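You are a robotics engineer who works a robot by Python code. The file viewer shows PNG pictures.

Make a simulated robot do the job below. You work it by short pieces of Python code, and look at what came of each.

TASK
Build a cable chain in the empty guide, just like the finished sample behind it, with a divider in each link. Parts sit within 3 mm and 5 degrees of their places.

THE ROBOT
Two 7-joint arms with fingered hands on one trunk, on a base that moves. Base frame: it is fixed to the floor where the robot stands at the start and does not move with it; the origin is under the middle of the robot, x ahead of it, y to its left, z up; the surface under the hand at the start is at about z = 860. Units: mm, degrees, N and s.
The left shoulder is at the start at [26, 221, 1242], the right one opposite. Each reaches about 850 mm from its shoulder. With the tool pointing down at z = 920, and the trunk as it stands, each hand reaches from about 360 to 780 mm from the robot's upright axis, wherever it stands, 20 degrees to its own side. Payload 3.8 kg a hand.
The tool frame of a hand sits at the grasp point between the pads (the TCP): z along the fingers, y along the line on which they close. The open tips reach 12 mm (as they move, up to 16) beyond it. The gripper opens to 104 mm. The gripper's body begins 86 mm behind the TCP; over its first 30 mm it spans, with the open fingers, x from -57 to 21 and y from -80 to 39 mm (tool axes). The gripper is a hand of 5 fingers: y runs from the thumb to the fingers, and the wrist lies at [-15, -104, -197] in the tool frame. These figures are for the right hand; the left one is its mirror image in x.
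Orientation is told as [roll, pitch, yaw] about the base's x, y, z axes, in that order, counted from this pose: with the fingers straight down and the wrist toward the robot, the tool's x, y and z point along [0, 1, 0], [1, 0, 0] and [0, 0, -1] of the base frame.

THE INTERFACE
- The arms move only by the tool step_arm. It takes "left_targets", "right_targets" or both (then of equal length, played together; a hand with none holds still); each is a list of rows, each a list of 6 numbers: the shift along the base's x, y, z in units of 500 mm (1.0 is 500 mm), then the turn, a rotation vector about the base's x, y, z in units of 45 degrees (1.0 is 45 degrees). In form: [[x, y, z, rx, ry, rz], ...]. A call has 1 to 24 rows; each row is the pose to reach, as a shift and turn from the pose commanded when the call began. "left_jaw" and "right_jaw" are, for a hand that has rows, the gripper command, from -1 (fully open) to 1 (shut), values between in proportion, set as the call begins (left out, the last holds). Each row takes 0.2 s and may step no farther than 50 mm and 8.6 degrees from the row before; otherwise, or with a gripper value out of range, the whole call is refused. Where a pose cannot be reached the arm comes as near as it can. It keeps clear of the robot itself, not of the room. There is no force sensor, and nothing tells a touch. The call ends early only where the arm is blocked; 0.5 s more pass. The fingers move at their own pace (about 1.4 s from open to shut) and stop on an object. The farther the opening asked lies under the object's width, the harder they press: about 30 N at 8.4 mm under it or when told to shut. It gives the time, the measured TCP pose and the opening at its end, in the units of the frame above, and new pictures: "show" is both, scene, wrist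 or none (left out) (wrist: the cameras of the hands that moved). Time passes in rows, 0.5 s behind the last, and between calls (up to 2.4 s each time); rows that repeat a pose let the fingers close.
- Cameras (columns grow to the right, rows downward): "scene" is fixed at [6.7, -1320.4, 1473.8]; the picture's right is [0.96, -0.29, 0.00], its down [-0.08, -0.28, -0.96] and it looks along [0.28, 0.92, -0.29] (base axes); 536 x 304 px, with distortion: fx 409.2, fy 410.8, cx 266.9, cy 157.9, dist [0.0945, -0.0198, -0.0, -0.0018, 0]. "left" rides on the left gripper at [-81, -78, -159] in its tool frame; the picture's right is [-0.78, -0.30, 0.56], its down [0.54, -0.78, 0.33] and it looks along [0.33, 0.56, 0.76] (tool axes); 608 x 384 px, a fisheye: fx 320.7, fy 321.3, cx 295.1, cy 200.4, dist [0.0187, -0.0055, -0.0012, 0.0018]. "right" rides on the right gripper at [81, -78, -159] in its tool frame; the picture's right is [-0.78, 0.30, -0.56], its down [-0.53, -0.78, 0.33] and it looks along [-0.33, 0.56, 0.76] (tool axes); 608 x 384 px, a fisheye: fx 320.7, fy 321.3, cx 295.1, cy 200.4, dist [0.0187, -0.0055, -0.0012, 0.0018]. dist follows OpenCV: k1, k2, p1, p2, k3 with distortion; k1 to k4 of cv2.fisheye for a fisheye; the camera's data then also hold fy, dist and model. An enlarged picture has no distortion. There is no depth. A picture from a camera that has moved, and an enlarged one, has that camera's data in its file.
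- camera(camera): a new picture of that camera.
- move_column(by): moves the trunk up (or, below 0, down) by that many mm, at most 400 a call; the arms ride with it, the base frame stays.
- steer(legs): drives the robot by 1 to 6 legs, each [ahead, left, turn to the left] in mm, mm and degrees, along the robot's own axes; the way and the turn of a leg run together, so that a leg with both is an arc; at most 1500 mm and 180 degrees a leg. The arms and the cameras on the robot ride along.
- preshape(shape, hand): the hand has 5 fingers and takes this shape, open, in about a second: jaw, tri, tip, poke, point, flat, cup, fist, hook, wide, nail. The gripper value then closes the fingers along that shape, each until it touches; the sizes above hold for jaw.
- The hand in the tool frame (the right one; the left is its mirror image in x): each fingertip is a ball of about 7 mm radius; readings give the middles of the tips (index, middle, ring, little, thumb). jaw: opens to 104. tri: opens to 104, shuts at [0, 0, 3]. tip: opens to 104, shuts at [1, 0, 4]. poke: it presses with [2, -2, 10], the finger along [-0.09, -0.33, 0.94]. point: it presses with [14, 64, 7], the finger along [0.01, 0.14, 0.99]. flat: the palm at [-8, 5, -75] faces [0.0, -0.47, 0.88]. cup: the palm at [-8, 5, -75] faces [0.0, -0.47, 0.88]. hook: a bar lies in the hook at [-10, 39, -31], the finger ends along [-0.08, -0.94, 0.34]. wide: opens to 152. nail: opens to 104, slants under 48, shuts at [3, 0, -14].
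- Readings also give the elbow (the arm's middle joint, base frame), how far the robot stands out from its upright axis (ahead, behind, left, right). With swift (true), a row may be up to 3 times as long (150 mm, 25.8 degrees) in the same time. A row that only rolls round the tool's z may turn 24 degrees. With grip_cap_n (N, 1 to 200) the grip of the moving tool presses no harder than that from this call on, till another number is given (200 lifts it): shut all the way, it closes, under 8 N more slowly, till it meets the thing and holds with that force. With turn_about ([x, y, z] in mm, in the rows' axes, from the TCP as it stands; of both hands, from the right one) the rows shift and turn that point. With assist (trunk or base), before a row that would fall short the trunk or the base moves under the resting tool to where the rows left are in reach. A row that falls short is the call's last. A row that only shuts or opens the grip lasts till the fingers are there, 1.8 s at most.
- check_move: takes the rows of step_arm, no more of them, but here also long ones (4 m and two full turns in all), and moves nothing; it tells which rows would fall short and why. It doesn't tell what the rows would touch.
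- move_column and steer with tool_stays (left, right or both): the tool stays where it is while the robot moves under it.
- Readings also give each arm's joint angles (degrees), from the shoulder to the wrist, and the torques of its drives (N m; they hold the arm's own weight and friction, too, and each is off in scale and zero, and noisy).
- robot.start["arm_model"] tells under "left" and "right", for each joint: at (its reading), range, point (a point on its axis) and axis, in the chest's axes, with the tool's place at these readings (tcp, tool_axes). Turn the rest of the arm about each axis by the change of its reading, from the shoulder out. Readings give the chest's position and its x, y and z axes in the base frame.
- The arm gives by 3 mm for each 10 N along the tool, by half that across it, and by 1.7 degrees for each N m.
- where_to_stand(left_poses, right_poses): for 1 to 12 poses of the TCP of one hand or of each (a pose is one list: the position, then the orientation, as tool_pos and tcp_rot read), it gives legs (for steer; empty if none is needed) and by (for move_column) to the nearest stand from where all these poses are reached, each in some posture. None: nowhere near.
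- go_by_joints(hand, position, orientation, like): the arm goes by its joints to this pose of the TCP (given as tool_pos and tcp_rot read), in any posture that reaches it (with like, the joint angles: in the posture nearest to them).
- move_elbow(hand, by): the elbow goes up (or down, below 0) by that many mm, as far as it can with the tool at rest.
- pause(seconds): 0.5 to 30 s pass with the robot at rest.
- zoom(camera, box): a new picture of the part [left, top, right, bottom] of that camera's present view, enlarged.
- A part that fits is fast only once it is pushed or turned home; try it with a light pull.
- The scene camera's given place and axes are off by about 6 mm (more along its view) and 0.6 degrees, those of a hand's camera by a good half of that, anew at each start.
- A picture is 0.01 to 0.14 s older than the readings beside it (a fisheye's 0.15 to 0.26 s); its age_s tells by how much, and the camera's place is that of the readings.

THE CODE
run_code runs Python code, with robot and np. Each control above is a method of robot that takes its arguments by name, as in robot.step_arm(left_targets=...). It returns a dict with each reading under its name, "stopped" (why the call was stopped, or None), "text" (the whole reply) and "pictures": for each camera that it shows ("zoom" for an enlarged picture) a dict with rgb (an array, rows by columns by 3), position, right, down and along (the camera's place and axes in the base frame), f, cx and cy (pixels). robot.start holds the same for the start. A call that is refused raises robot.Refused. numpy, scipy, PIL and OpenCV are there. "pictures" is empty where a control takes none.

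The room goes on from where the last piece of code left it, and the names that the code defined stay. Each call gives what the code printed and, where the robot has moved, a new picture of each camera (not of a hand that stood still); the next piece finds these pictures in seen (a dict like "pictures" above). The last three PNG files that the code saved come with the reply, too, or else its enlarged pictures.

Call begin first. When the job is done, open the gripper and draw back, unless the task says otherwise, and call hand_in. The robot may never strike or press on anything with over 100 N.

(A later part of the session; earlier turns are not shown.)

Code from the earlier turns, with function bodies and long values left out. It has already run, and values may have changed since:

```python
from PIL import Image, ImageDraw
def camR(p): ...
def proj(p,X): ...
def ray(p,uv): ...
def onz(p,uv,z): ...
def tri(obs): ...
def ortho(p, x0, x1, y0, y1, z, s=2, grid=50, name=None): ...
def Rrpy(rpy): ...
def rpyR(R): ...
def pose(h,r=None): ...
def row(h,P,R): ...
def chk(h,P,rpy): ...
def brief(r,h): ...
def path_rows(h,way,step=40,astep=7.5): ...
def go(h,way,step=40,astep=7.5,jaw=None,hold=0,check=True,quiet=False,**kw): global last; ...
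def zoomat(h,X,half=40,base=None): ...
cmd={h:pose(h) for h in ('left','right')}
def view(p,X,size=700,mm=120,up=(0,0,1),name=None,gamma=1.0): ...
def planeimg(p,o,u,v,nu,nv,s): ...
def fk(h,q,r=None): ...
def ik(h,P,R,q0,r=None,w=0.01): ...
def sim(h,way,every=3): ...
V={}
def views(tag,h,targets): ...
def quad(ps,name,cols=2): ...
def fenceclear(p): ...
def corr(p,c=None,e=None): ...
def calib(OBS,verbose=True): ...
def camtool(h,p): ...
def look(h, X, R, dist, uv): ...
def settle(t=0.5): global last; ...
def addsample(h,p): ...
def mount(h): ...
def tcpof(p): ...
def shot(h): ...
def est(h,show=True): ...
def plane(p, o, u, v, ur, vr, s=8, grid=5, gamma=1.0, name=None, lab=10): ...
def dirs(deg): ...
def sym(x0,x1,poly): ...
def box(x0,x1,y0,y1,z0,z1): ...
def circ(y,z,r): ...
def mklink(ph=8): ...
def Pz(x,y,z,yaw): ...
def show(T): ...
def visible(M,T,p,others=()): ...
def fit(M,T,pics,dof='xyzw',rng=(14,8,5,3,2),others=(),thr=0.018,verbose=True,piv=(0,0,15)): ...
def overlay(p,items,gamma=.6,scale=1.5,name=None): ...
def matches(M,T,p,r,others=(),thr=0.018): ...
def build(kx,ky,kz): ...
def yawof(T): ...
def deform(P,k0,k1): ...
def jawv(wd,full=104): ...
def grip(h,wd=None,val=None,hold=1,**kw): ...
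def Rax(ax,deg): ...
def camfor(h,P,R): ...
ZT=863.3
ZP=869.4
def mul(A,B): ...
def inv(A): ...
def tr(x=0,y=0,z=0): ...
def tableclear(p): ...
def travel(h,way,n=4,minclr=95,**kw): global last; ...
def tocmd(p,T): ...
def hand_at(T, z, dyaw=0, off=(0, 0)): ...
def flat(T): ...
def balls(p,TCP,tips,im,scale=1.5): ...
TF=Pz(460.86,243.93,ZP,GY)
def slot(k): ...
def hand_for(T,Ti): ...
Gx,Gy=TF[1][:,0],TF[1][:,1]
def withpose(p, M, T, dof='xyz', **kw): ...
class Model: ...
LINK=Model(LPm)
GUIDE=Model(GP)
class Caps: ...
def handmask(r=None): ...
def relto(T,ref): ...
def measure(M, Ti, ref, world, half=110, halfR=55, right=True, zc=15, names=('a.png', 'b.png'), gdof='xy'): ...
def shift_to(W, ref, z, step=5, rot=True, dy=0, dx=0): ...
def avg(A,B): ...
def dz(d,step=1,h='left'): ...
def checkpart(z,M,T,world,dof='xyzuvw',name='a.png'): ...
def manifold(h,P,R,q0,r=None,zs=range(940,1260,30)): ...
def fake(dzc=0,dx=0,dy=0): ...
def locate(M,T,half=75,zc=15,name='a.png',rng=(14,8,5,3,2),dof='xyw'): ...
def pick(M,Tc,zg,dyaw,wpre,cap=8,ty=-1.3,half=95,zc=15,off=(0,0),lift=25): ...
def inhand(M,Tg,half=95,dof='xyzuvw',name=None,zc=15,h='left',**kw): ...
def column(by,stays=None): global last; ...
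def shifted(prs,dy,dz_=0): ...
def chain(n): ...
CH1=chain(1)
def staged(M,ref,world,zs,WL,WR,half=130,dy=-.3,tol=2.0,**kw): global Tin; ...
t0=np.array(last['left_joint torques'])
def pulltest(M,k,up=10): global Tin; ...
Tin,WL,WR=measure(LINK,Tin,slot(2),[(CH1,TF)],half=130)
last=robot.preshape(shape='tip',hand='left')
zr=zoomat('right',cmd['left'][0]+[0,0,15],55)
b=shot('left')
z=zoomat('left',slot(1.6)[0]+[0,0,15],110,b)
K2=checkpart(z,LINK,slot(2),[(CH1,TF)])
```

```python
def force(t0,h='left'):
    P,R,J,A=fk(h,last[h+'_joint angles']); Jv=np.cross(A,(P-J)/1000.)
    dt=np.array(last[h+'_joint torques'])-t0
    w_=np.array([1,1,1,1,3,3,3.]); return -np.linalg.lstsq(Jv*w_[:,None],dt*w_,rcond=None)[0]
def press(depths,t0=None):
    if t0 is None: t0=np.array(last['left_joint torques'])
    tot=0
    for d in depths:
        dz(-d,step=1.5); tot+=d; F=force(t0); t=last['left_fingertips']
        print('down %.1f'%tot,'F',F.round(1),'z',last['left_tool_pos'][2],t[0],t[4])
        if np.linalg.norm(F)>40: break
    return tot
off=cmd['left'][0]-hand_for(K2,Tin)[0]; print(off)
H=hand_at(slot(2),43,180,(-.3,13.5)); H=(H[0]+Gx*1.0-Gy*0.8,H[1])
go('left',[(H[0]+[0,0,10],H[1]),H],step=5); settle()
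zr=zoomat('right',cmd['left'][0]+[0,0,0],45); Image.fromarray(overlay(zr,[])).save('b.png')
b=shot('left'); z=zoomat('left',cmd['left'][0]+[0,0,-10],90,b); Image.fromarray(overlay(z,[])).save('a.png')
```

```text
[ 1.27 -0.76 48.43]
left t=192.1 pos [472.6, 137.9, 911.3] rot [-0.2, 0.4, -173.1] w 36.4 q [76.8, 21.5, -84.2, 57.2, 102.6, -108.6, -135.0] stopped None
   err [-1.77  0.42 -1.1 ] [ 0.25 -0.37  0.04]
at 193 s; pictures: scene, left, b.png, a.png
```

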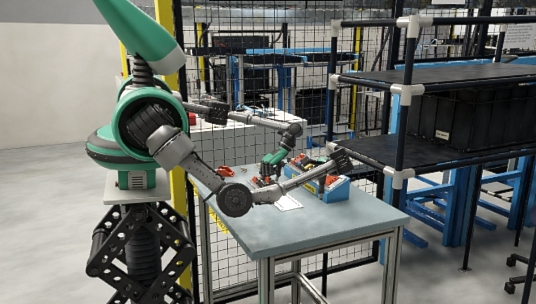

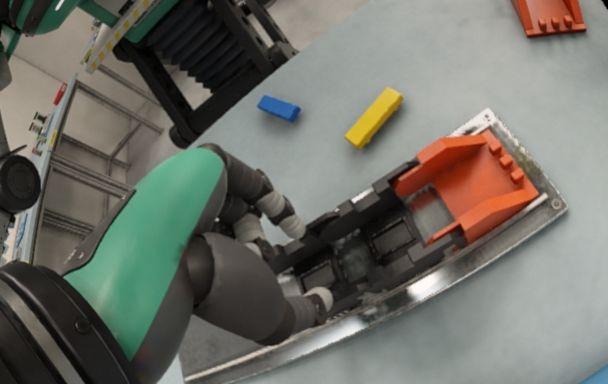

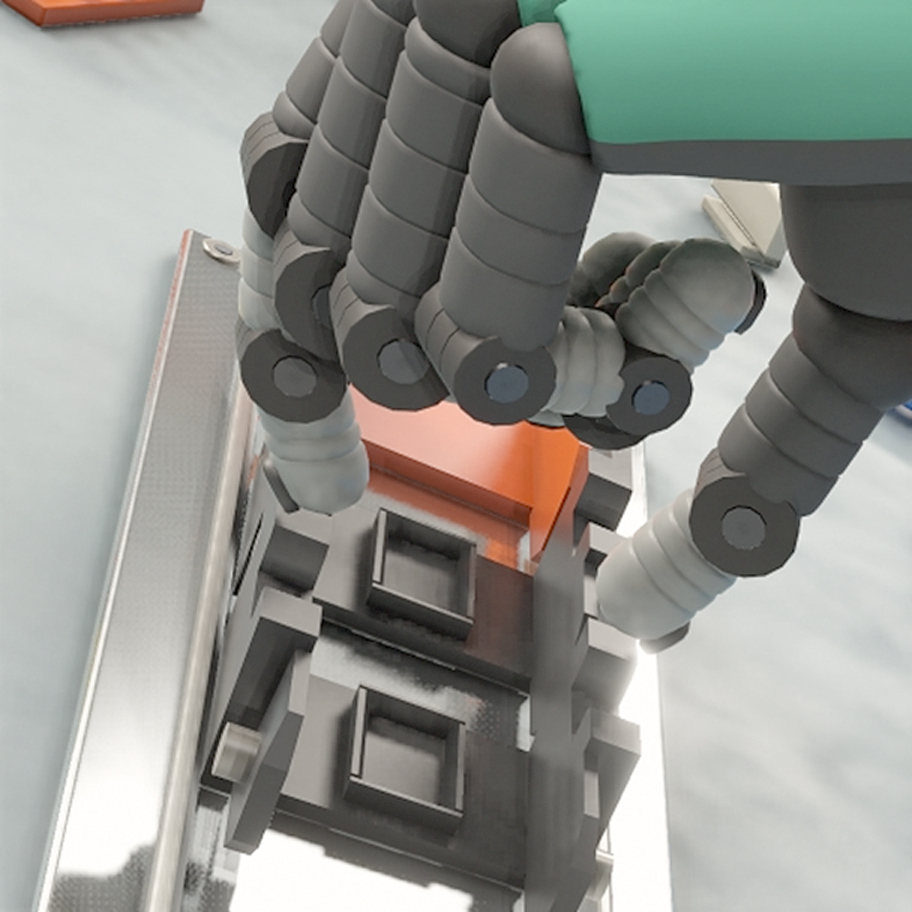

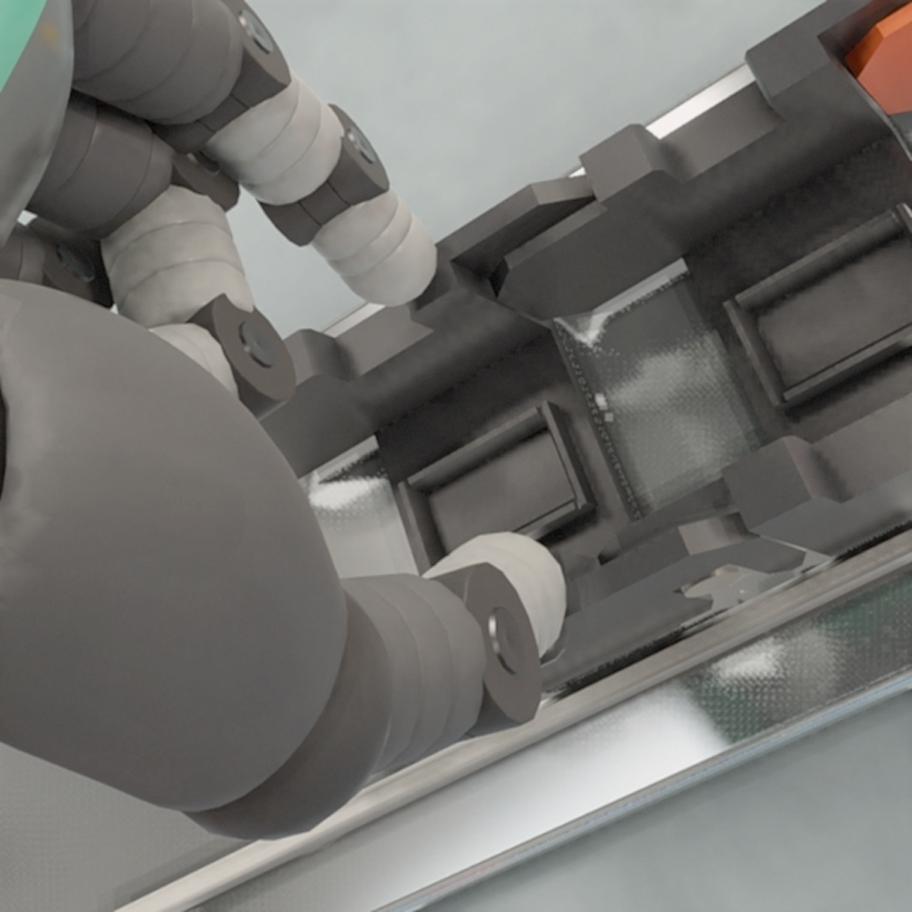

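```python
go('left',[(cmd['left'][0]-Gx*0.5,cmd['left'][1])],quiet=True); dz(-1)
t0=np.array(last['left_joint torques'])
tot=press([2,2,2,2,2],t0)
zr=zoomat('right',cmd['left'][0]+[0,0,0],45); Image.fromarray(overlay(zr,[])).save('b.png')
```

```text
down 2.0 F [-0.2  1.2  4.3] z 911.4 [0.4, 23.9, 4.3] [0.3, -25.3, 2.8]
down 4.0 F [-1.1  0.6  8.8] z 909.8 [0.4, 23.9, 4.3] [0.3, -25.3, 2.8]
down 6.0 F [-0.7  0.7 11.4] z 909.4 [-0.6, 25.0, 3.2] [0.3, -25.3, 2.8]
down 8.0 F [-1.4  2.8 12.5] z 906.6 [-0.5, 16.4, 3.1] [-0.5, -16.5, 0.7]
down 10.0 F [ 0.  -0.4 -0.4] z 900.7 [0.8, 32.4, 4.7] [-0.1, -33.3, 4.0]
at 201 s; pictures: scene, left, b.png
```

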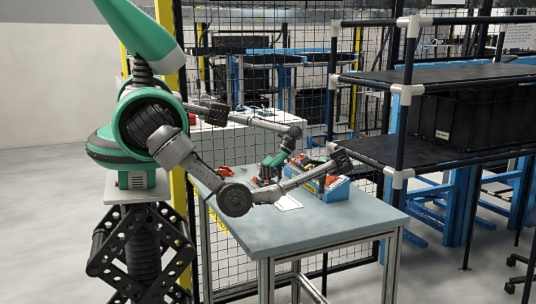

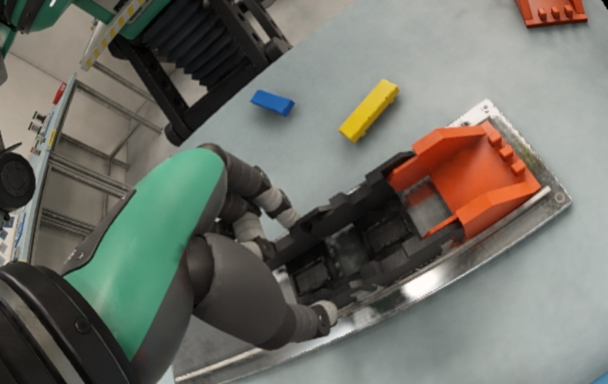

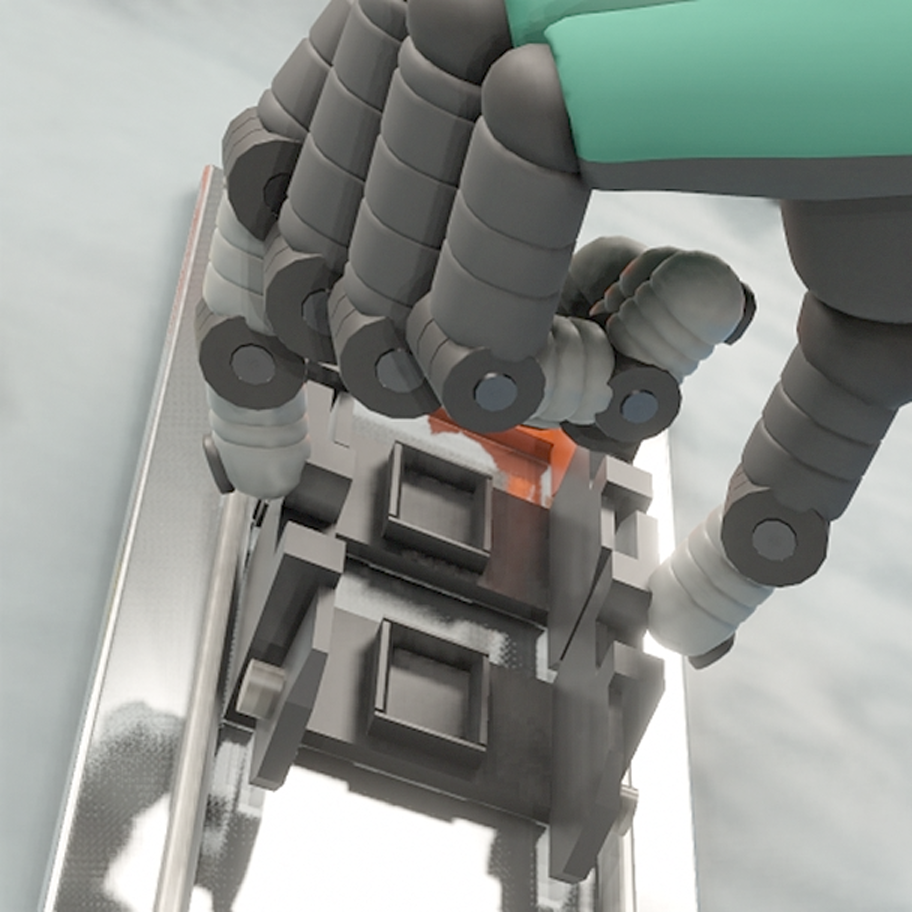

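```python
grip('left',72); dz(40,step=15)
b=shot('left'); z=zoomat('left',slot(1.6)[0]+[0,0,15],110,b)
K2=checkpart(z,LINK,slot(2),[(CH1,TF)])
last=robot.preshape(shape='poke',hand='left'); settle(); print(last['left_fingertips'])
zr=zoomat('right',cmd['left'][0]+[0,0,25],55); Image.fromarray(overlay(zr,[])).save('b.png')
```

```text
w 74.9 [[0.8, 43.4, 4.1], [8.8, -3.3, -46.9], [24.8, -7.2, -55.1], [35.9, -7.9, -61.8], [0.1, -44.2, 3.0]]
fit [459.98 243.25 867.56] rpy [0.00 0.00 6.86] n 1767 / 1997 med 0.84 inl 0.81
fit [474.67 124.27 868.11] rpy [0.14 0.43 6.77] n 811 / 935 med 0.27 inl 0.93
off [0.37 0.11 0.55] [ 0.14  0.43 -0.09]
[[-2.3, 1.6, 3.3], [9.0, -3.8, -47.1], [25.1, -6.9, -55.0], [37.1, -8.1, -61.9], [-7.0, -2.5, -40.7]]
at 206 s; pictures: scene, left, a.png, b.png
```

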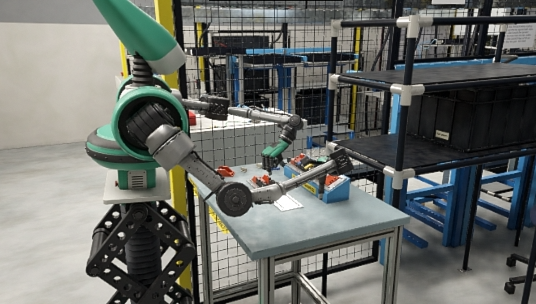

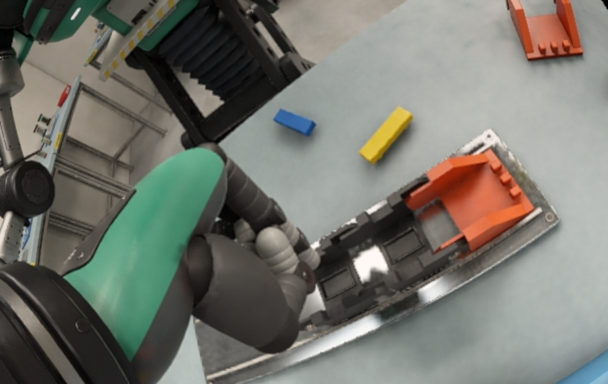

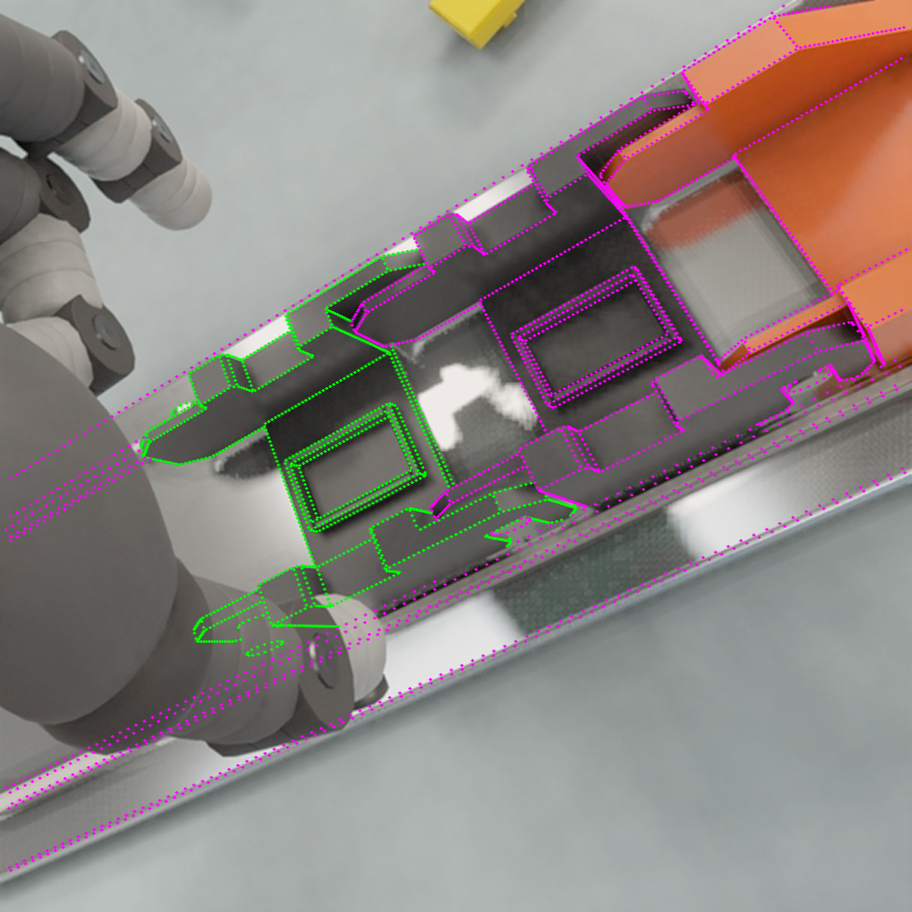

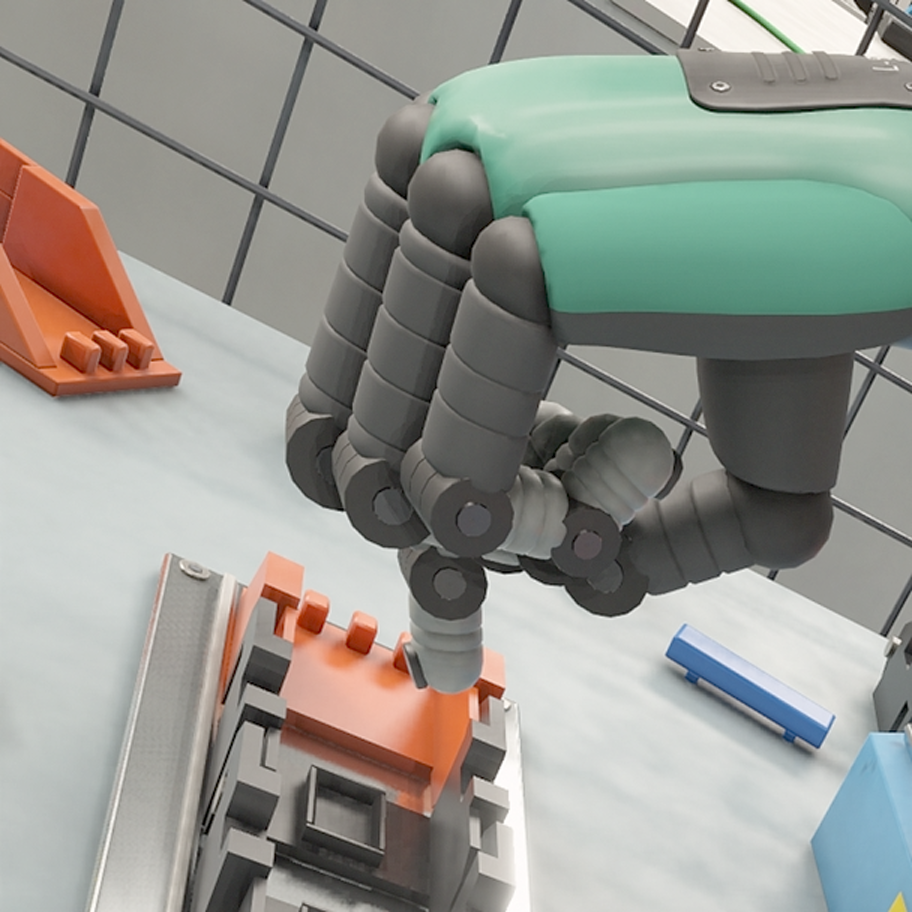

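```python
def intool(p,uv,x,H=None):
    H=H or cmd['left']; p=corr(p); o=(p['position']-H[0])@H[1]; d=ray(p,np.array(uv)/1.5)[0]@H[1]
    return o+d*(x-o[0])/d[0]
for nm,uv,x in [('littlePIP',(472,519),48),('ringPIP',(388,507),34),('midPIP',(325,460),18),('littleDIP',(588,543),46),('thumbIP',(606,575),0),('indexDIP',(448,583),5),('tip',(447,660),-2.3),('midDIP low',(530,575),10),('ringDIP low',(560,580),25)]:
    print(nm,intool(zr,uv,x))
```

```text
littlePIP [ 48.    13.55 -43.39]
ringPIP [ 34.    24.06 -33.79]
midPIP [ 18.    33.82 -30.51]
littleDIP [ 46.    -4.61 -47.63]
thumbIP [  0.   -19.18 -27.18]
indexDIP [  5.     6.84 -14.27]
tip [-2.3   0.74  3.29]
midDIP low [ 10.    -4.82 -24.45]
ringDIP low [ 25.    -7.02 -31.73]
at 206 s; pictures: none, as the robot has not moved
```

```python
def poke_at(T,loc,dyaw,zt,bias=(0,0)):
    # tip ball centre above point loc of part T, its underside at zt above T's origin
    R=Rrpy([0,0,yawof(T)+dyaw]); X=mul(T,tr(loc[0]+bias[0],loc[1]+bias[1],zt))[0]
    return (X-R@[-2.3,1.2,9.5],R)
H=poke_at(slot(2),(0,4),180,9,(1,-.5))
go('left',[(H[0]+[0,0,35],H[1]),H],step=8); settle()
t0=np.array(last['left_joint torques'])
tot=press([3,2,2,2,2,2],t0)
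zr=zoomat('right',cmd['left'][0]+[0,0,15],45); Image.fromarray(overlay(zr,[])).save('b.png')
```

```text
left t=208.3 pos [476.5, 126.7, 887.8] rot [-0.1, 0.1, -173.2] w 0.3 q [75.8, 17.4, -86.6, 51.1, 102.4, -106.3, -137.8] stopped None
   err [-0.73  0.46 -0.1 ] [ 0.11 -0.09 -0.06]
down 3.0 F [-0.5 -0.5 -0.9] z 885.1 [-2.3, 1.6, 3.3] [-6.7, -3.0, -41.0]
down 5.0 F [-0.4 -0.5 -0.6] z 882.2 [-2.3, 1.6, 3.3] [-6.7, -3.0, -41.0]
down 7.0 F [-0.4 -0.1  0.1] z 881.3 [-3.4, -1.8, 1.2] [-5.8, -3.4, -40.8]
down 9.0 F [-0.  -0.7  3.3] z 880.4 [-2.5, -0.8, 2.8] [-5.8, -3.4, -40.8]
down 11.0 F [1.2 0.1 8.7] z 880.3 [-2.5, -0.8, 2.8] [-5.8, -3.4, -40.8]
down 13.0 F [ 0.9  1.  14.6] z 880.7 [-2.0, 0.0, 3.4] [-5.8, -3.4, -40.8]
at 216 s; pictures: scene, left, b.png
```

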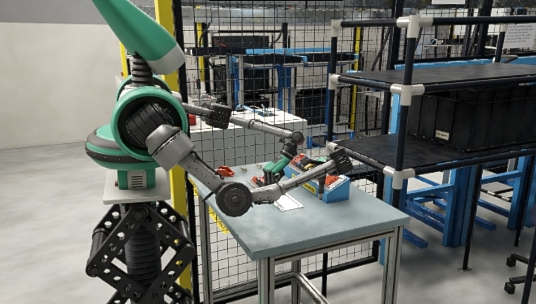

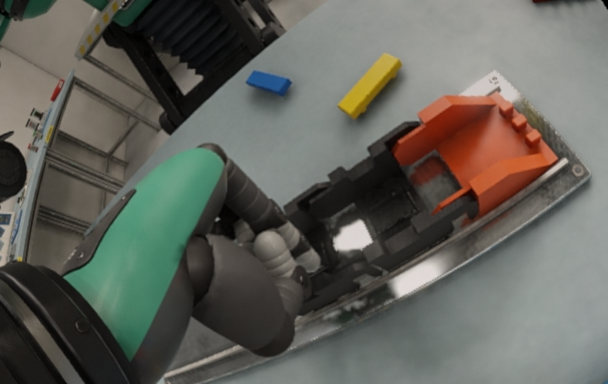

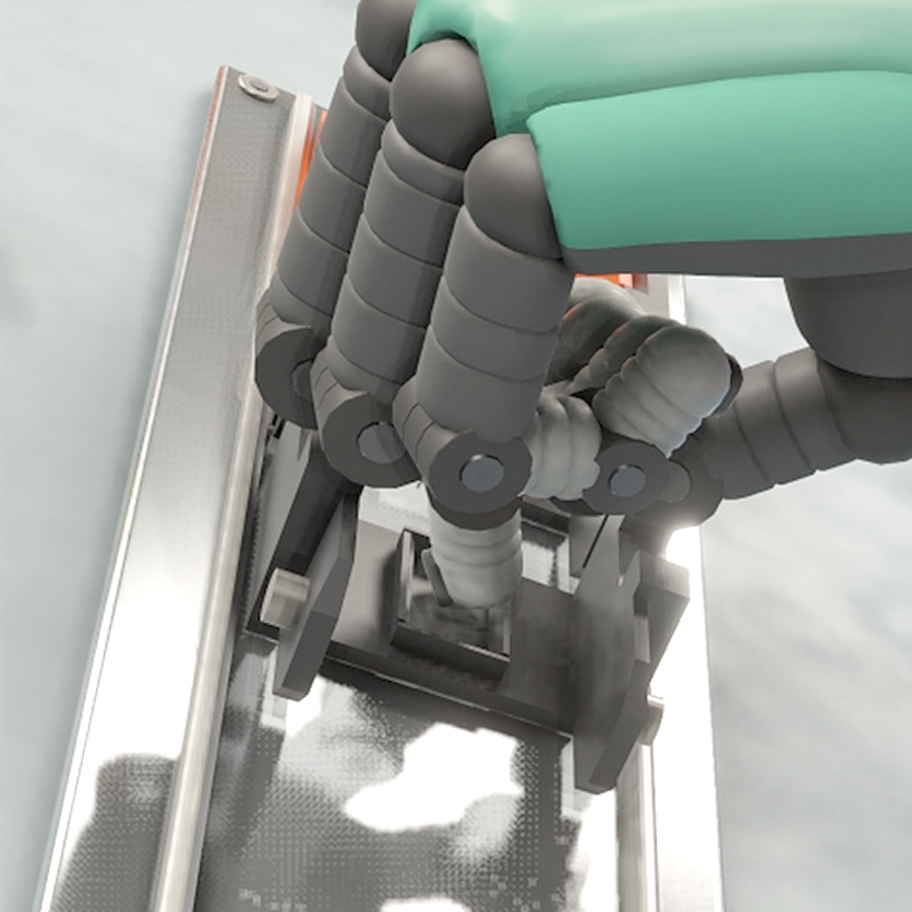

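```python
tot=press([2,1.5],t0)
dz(10,step=3); dz(55,step=15)
last=robot.preshape(shape='tri',hand='left'); grip('left',76)
H=hand_at(slot(2),18,180,(2.2,-.8))
go('left',[(H[0]+[0,0,30],H[1]),H],step=10); settle()
Tin=mul(inv(hand_at(slot(2),18,180,(1.5,0))),slot(2))
Tin,z,W=inhand(LINK,Tin)
grip('left',62); grip('left',val=1,grip_cap_n=8,hold=3)
Tin,z,W=inhand(LINK,Tin)
pulltest(LINK,2,up=5)
```

```text
down 2.0 F [-0.2  0.7 20.3] z 880.7 [-2.0, 0.0, 3.4] [-5.8, -3.4, -40.8]
down 3.5 F [-1.4  1.1 21.4] z 881.2 [-2.0, 0.0, 3.4] [-5.8, -3.4, -40.8]
w 77.0 [[-8.1, 44.6, 4.0], [8.4, 44.6, 3.7], [25.1, -6.9, -55.0], [35.7, -7.4, -61.9], [0.2, -45.9, 2.8]]
left t=225.9 pos [476.2, 124.1, 885.3] rot [-0.1, 0.1, -173.2] w 77.0 q [75.5, 16.8, -86.3, 50.2, 101.9, -106.3, -138.0] stopped None
   err [-1.27 -0.16 -2.1 ] [ 0.11 -0.09 -0.06]
fit [474.71 125.46 870.68] rpy [0.37 -0.16 6.81] n 868 / 1102 med 0.35 inl 0.96
in tool [-0.41  2.29 17.64] yaw -179.91 tilt [0.16 0.04]
w 62.8 [[-7.9, 38.6, 3.9], [9.3, 36.7, 4.2], [25.1, -6.9, -55.0], [35.7, -7.4, -61.9], [-0.4, -39.3, 2.3]]
w 51.6 [[-9.3, 33.6, 3.8], [9.2, 34.1, 3.8], [25.3, -5.6, -65.4], [36.8, -6.2, -70.3], [0.0, -32.9, 2.7]]
fit [474.46 125.64 867.88] rpy [0.31 0.52 6.77] n 785 / 1062 med 0.33 inl 0.97
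in tool [-0.58  0.73 17.63] yaw -179.95 tilt [0.07 0.64]
fit [476.93 124.46 873.33] rpy [-0.56 0.53 7.02] n 841 / 1056 med 0.30 inl 0.95
in tool [-0.3   0.64 18.  ] yaw -179.71 tilt [-0.56  0.72]
fit [461.77 243.36 869.40] rpy [0.00 0.00 6.86] n 663 / 738 med 0.61 inl 0.88
fit [468.84 183.92 868.23] rpy [0.15 0.35 6.86] n 787 / 974 med 0.32 inl 0.96
held [0.85 0.14 3.93] [-0.56  0.52  0.16]
prev [-0.08  0.15 -1.17] [0.15 0.35 0.  ]
slot z 3.63  pin z -1.25
at 232 s; pictures: scene, left, a.png, b.png
```

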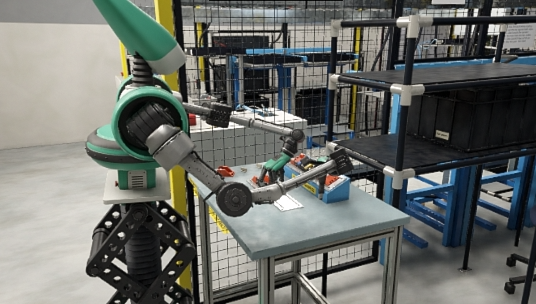

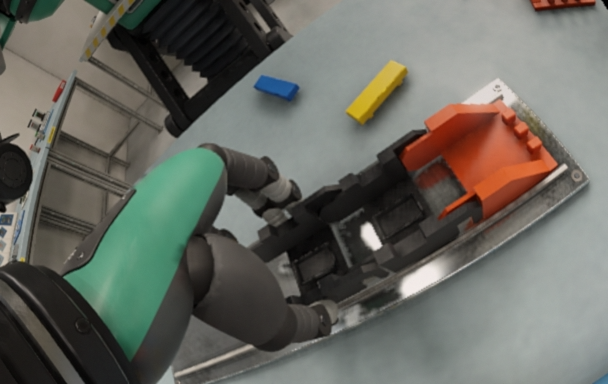

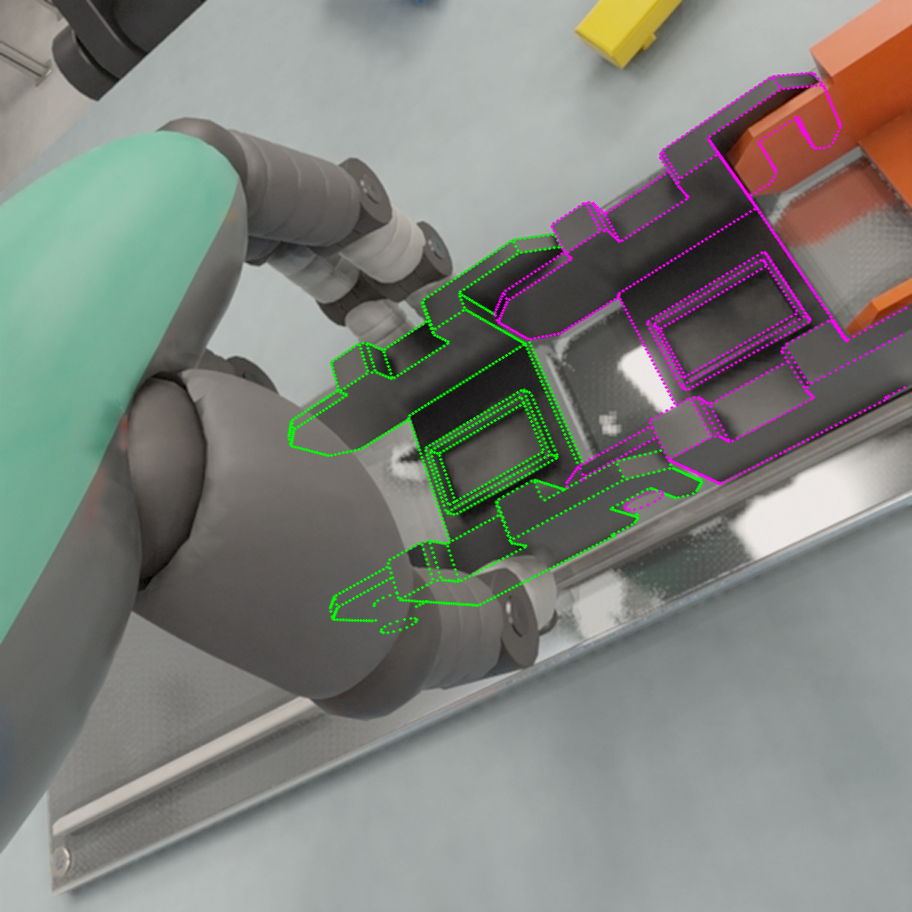

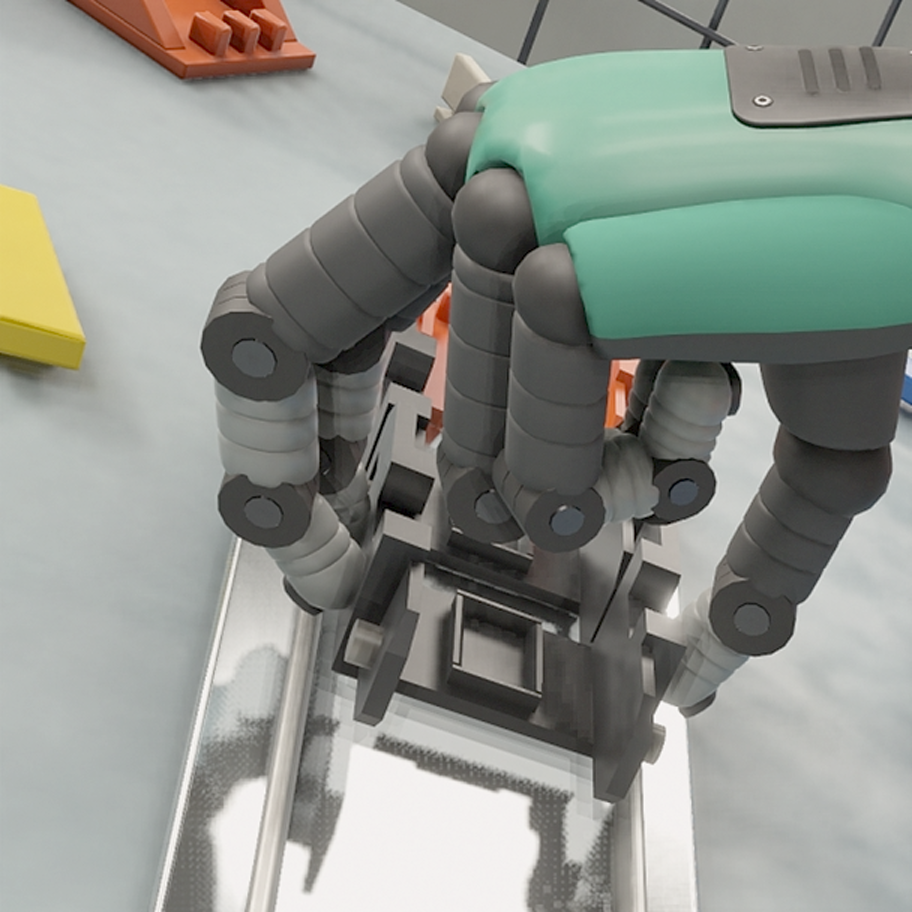

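```python
go('left',[(cmd['left'][0]-Gx*1.2,cmd['left'][1])],quiet=True)
dz(-6.5,step=2)
grip('left',72,grip_cap_n=200); dz(55,step=15)
b=shot('left'); z=zoomat('left',slot(1.6)[0]+[0,0,15],110,b)
K2=checkpart(z,LINK,slot(2),[(CH1,TF)])
grip('left',80)
TA=Pz(655,445,ZT,180)
way=[([470,130,990],[0,0,-120]),([500,200,1000],[0,0,-50]),([560,380,1000],[0,0,0]),([655,445,945],[0,0,0])]
sim('left',way,3)
```

```text
w 73.1 [[-8.7, 43.0, 4.0], [7.6, 42.7, 4.0], [24.3, -7.4, -55.1], [35.5, -9.6, -62.1], [-0.1, -44.2, 3.2]]
fit [461.75 243.92 867.54] rpy [0.00 0.00 6.86] n 1839 / 2040 med 0.47 inl 0.88
fit [475.83 124.81 867.68] rpy [0.31 0.15 6.88] n 942 / 1092 med 0.33 inl 0.92
off [-0.24  0.06  0.14] [0.31 0.15 0.02]
w 81.5 [[-9.0, 46.5, 4.4], [8.6, 46.7, 4.1], [24.3, -7.4, -55.1], [35.4, -8.5, -61.4], [-0.6, -48.6, 2.7]]
[475. 125. 947.] [   0.    0. -166.] e0.0 q [  80.   22.  -84.   59.  108. -108. -127.] elb [ 301.  305. 1180.] clr 249 wr [ 581.  135. 1144.] clr 467
[473. 127. 965.] [   0.    0. -147.] e0.0 q [  79.   30.  -80.   67.  113. -100. -108.] elb [ 287.  342. 1181.] clr 211 wr [ 569.  172. 1163.] clr 428
[471. 129. 984.] [   0.    0. -127.] e0.0 q [ 78.  38. -77.  77. 115. -90. -89.] elb [ 267.  380. 1184.] clr 168 wr [ 545.  204. 1181.] clr 394
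[476. 144. 992.] [   0.    0. -106.] e0.0 q [ 77.  47. -76.  86. 114. -79. -72.] elb [ 240.  415. 1187.] clr 124 wr [ 519.  240. 1189.] clr 355
[485. 165. 995.] [  0.   0. -85.] e0.0 q [ 76.  55. -76.  93. 110. -67. -54.] elb [ 211.  444. 1193.] clr 84 wr [ 491.  270. 1192.] clr 322
[494. 186. 998.] [  0.   0. -64.] e0.0 q [ 77.  62. -77. 101. 101. -57. -32.] elb [ 185.  465. 1201.] clr 56 wr [ 462.  286. 1195.] clr 302
[ 509.  226. 1000.] [  0.   0. -43.] e0.0 q [ 77.  68. -79. 105.  88. -52.  -8.] elb [ 162.  480. 1209.] clr 40 wr [ 442.  308. 1197.] clr 279
[ 534.  303. 1000.] [  0.   0. -21.] e0.0 q [ 78.  72. -79. 101.  79. -51.  10.] elb [ 142.  489. 1215.] clr 31 wr [ 443.  355. 1197.] clr 232
[ 560.  380. 1000.] [0. 0. 0.] e0.0 q [ 78.  72. -79.  95.  69. -53.  28.] elb [ 141.  490. 1217.] clr 30 wr [ 456.  395. 1197.] clr 194
[631. 429. 959.] [0. 0. 0.] e0.0 q [ 76.  58. -78.  65.  78. -47.   9.] elb [ 200.  453. 1195.] clr 71 wr [ 527.  444. 1156.] clr 153
[655. 445. 945.] [0. 0. 0.] e0.0 q [ 76.  51. -77.  51.  82. -46.  -0.] elb [ 226.  429. 1187.] clr 104 wr [ 551.  460. 1142.] clr 140
at 239 s; pictures: scene, left, a.png
```

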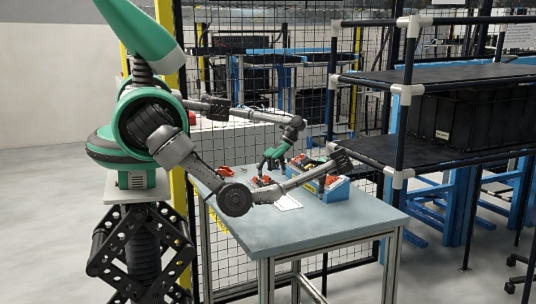

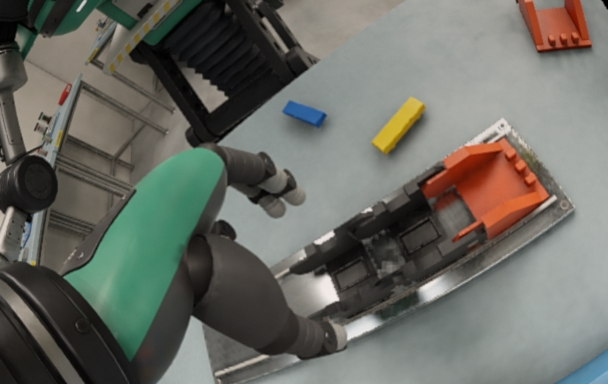

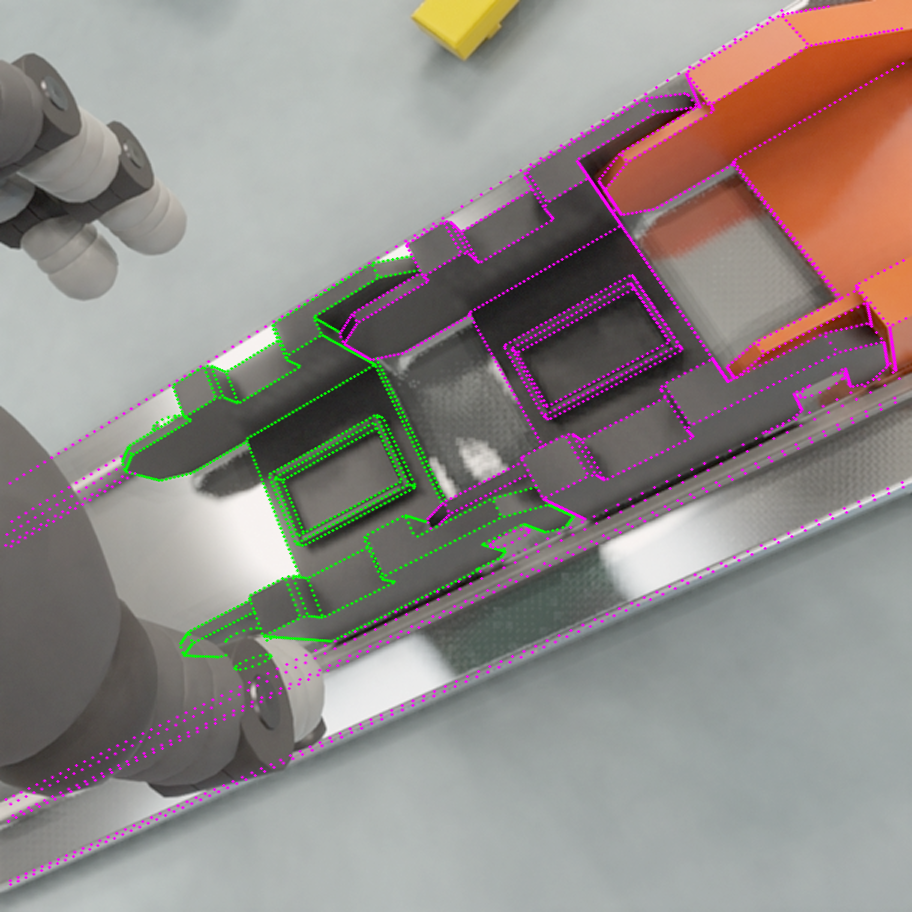

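```python
travel('left',way[:1],minclr=115)
last=robot.move_elbow(hand='left',by=-70); print(last['left_elbow'])
travel('left',way[1:3],minclr=115,n=3)
b=shot('left'); V['A0']={'full':b}
V['A0']['A']=zoomat('left',[655,445,878],50,b)
V['A0']['bar']=zoomat('left',[575,387,870],50,b)
V['A0']['D2']=zoomat('left',[520,447,872],40,b)
```

```text
left t=242.2 pos [468.9, 130.4, 989.4] rot [-0.2, 0.1, -120.2] w 81.5 q [78.2, 41.2, -77.0, 80.6, 115.1, -86.3, -82.9] stopped None
   err [-1.1  0.4 -0.6] [ 0.19  0.12 -0.2 ] elbow [260.4, 392.1, 1187.9] clr 154 293
[252.4, 368.6, 1121.4]
  elbow moved [225.6, 399.4, 1122.7] [222.6, 380.7, 1096.0]
  elbow moved [222.6, 380.7, 1096.0] [224.9, 353.8, 1065.2]
  elbow moved [176.9, 390.2, 1054.4] [178.7, 347.9, 1022.1]
left t=253.6 pos [559.3, 379.2, 999.7] rot [-0.1, 0.4, -0.1] w 81.5 q [31.1, 32.7, 2.7, 94.6, 33.0, -86.5, 0.1] stopped None
   err [-0.7 -0.8 -0.3] [-0.1  0.4 -0.1] elbow [166.4, 381.4, 1039.4] clr 139 148
at 254 s; pictures: scene, left, 706_zoom.png, 707_zoom.png, 708_zoom.png
```

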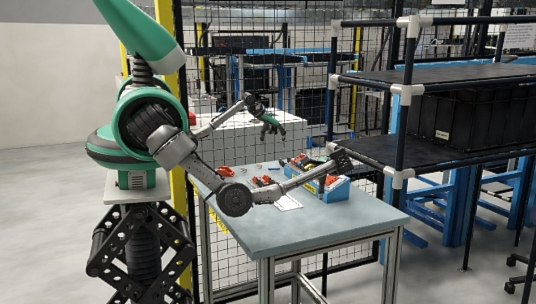

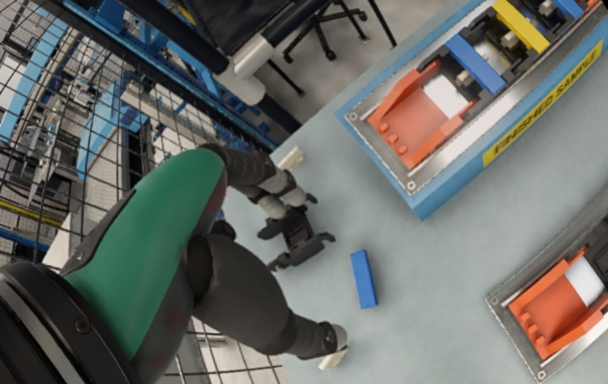

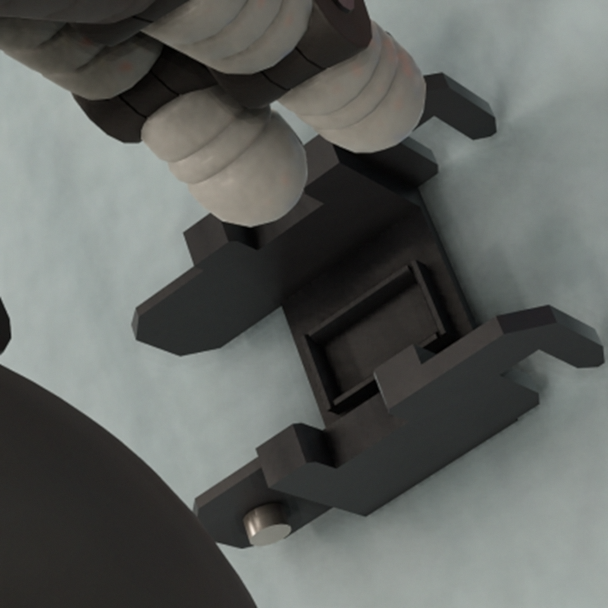

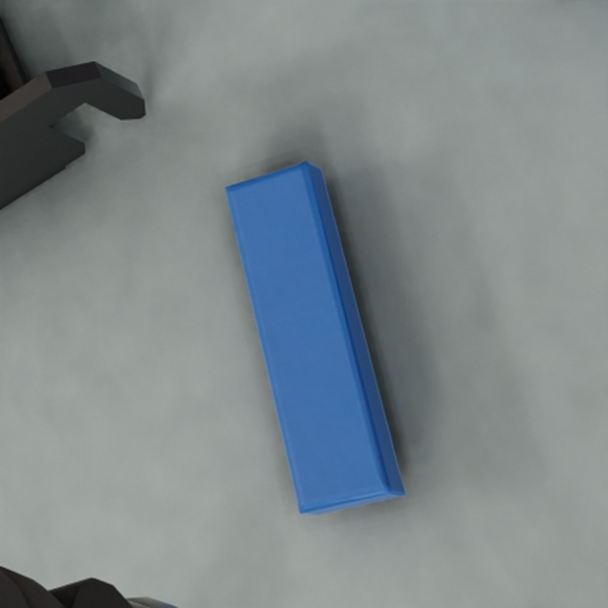

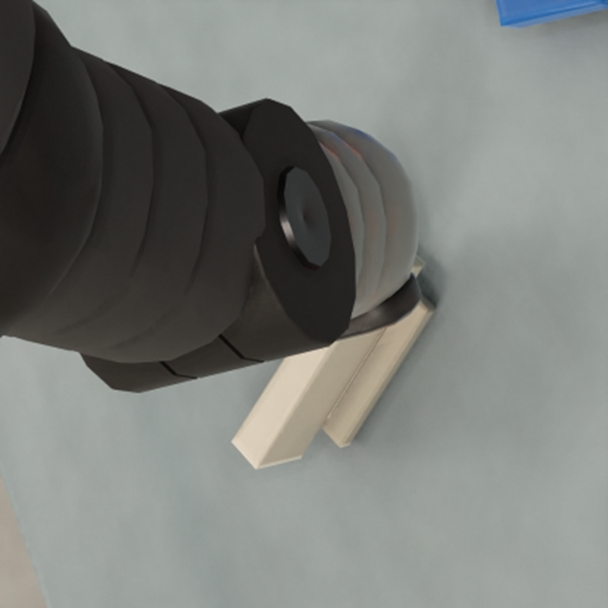

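```python
X=onz(corr(V['A0']['A']),[(269,488),(256,449),(195,267),(183,232)],894.3); print(X)
d=X[3]-X[0]; yw=np.degrees(np.arctan2(d[1],d[0])); c=(X[0]+X[3])/2
TA=mul(Pz(c[0],c[1],ZT,yw+180),tr(0,18,0))
TA=fit(LINK,TA,[V['A0']['A']],'xyw',rng=(20,12,6,3,2))
travel('left',[hand_at(TA,75,180)],minclr=105,n=3)
T1,Tc,z=locate(LINK,TA)
V['A1']={'D1':zoomat('left',[755,410,872],36),'bar':zoomat('left',[575,387,870],70)}
Image.fromarray(V['A1']['D1']['rgb']).save('b.png')
```

```text
[[619.93 459.22 894.3 ]
 [627.8  459.43 894.3 ]
 [667.54 460.54 894.3 ]
 [675.83 460.83 894.3 ]]
fit [648.61 442.28 863.30] rpy [0.00 0.00 -178.33] n 970 / 1272 med 0.56 inl 0.90
left t=255.8 pos [646.4, 443.2, 936.7] rot [-0.2, -0.2, 1.6] w 81.5 q [48.7, 29.4, -2.9, 55.8, 31.4, -67.2, -13.3] stopped None
   err [-2.21  0.92 -1.6 ] [-0.19 -0.21 -0.07] elbow [229.3, 364.3, 1084.0] clr 165 189
fit [649.37 441.93 863.30] rpy [0.00 0.00 -178.11] n 1101 / 1303 med 0.39 inl 0.97
cmd frame [650.36 441.72 864.89] rpy [0.00 0.00 -178.20]
at 256 s; pictures: scene, left, a.png, b.png
```

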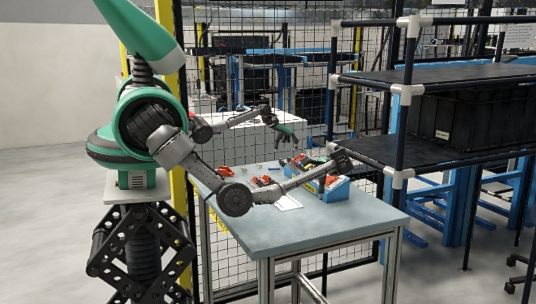

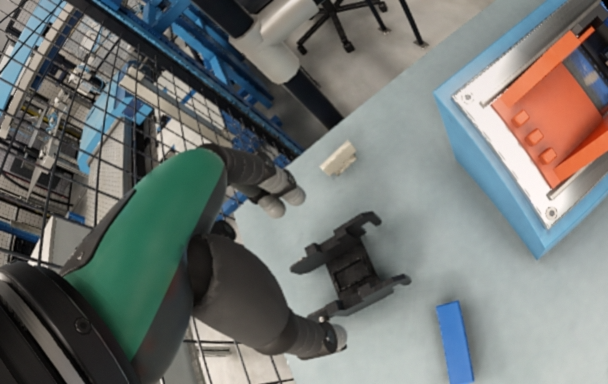

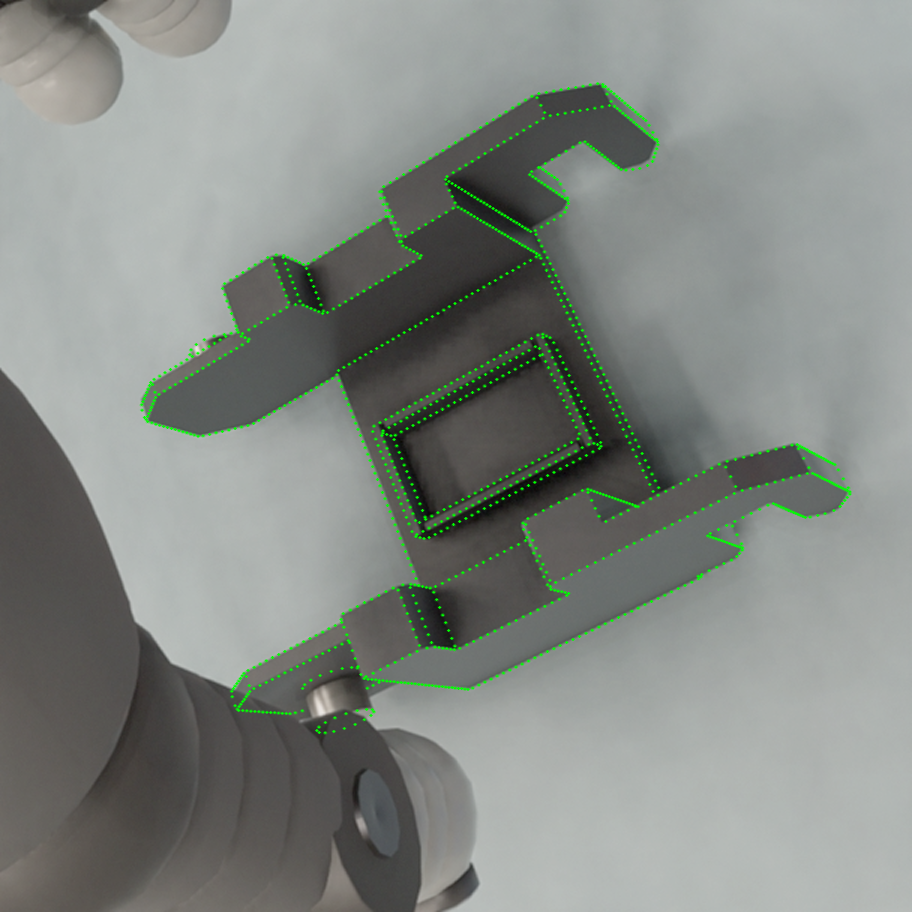

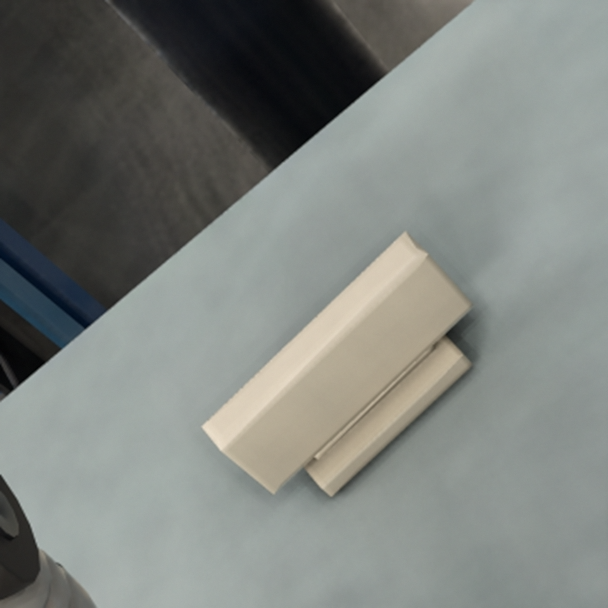

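```python
grip('left',76)
Tc[0][2]=864.3
Tin=pick(LINK,Tc,17.5,180,62)
```

```text
w 75.0 [[-9.2, 44.5, 3.8], [7.6, 45.8, 4.6], [24.3, -7.4, -55.1], [35.9, -8.7, -60.4], [-0.2, -45.6, 3.1]]
left t=259.9 pos [649.5, 442.2, 880.3] rot [-0.2, -0.2, 1.6] w 75.1 q [48.2, 27.4, -3.2, 47.4, 31.7, -58.8, -16.8] stopped None
   err [-2.16  0.44 -1.5 ] [-0.19 -0.21 -0.2 ] elbow [232.1, 353.1, 1077.5] clr 176 182
fit [649.50 442.86 863.28] rpy [0.19 0.12 -178.25] n 895 / 1095 med 0.27 inl 0.96
in tool [-0.79 -0.54 18.32] yaw -179.89 tilt [ 0.02 -0.13]
corr [-0.79  0.76  0.41]
w 62.5 [[-9.0, 38.3, 3.8], [8.5, 37.3, 3.4], [24.3, -7.4, -55.1], [37.6, -8.4, -61.8], [-0.3, -38.8, 3.5]]
w 50.4 [[-9.0, 31.4, 3.3], [9.1, 32.5, 3.8], [24.8, -6.1, -64.0], [35.6, -5.5, -70.2], [0.1, -34.1, 2.3]]
fit [651.57 442.34 868.52] rpy [0.70 0.35 -178.23] n 845 / 1044 med 0.31 inl 0.97
in tool [ 0.7  -0.94 17.92] yaw -179.90 tilt [0.53 0.22]
fit [651.82 441.52 894.14] rpy [0.61 0.50 -178.27] n 866 / 1047 med 0.30 inl 0.96
in tool [ 0.73 -0.93 17.96] yaw -179.91 tilt [0.5  0.23]
w 50.2
at 267 s; pictures: scene, left, a.png
```

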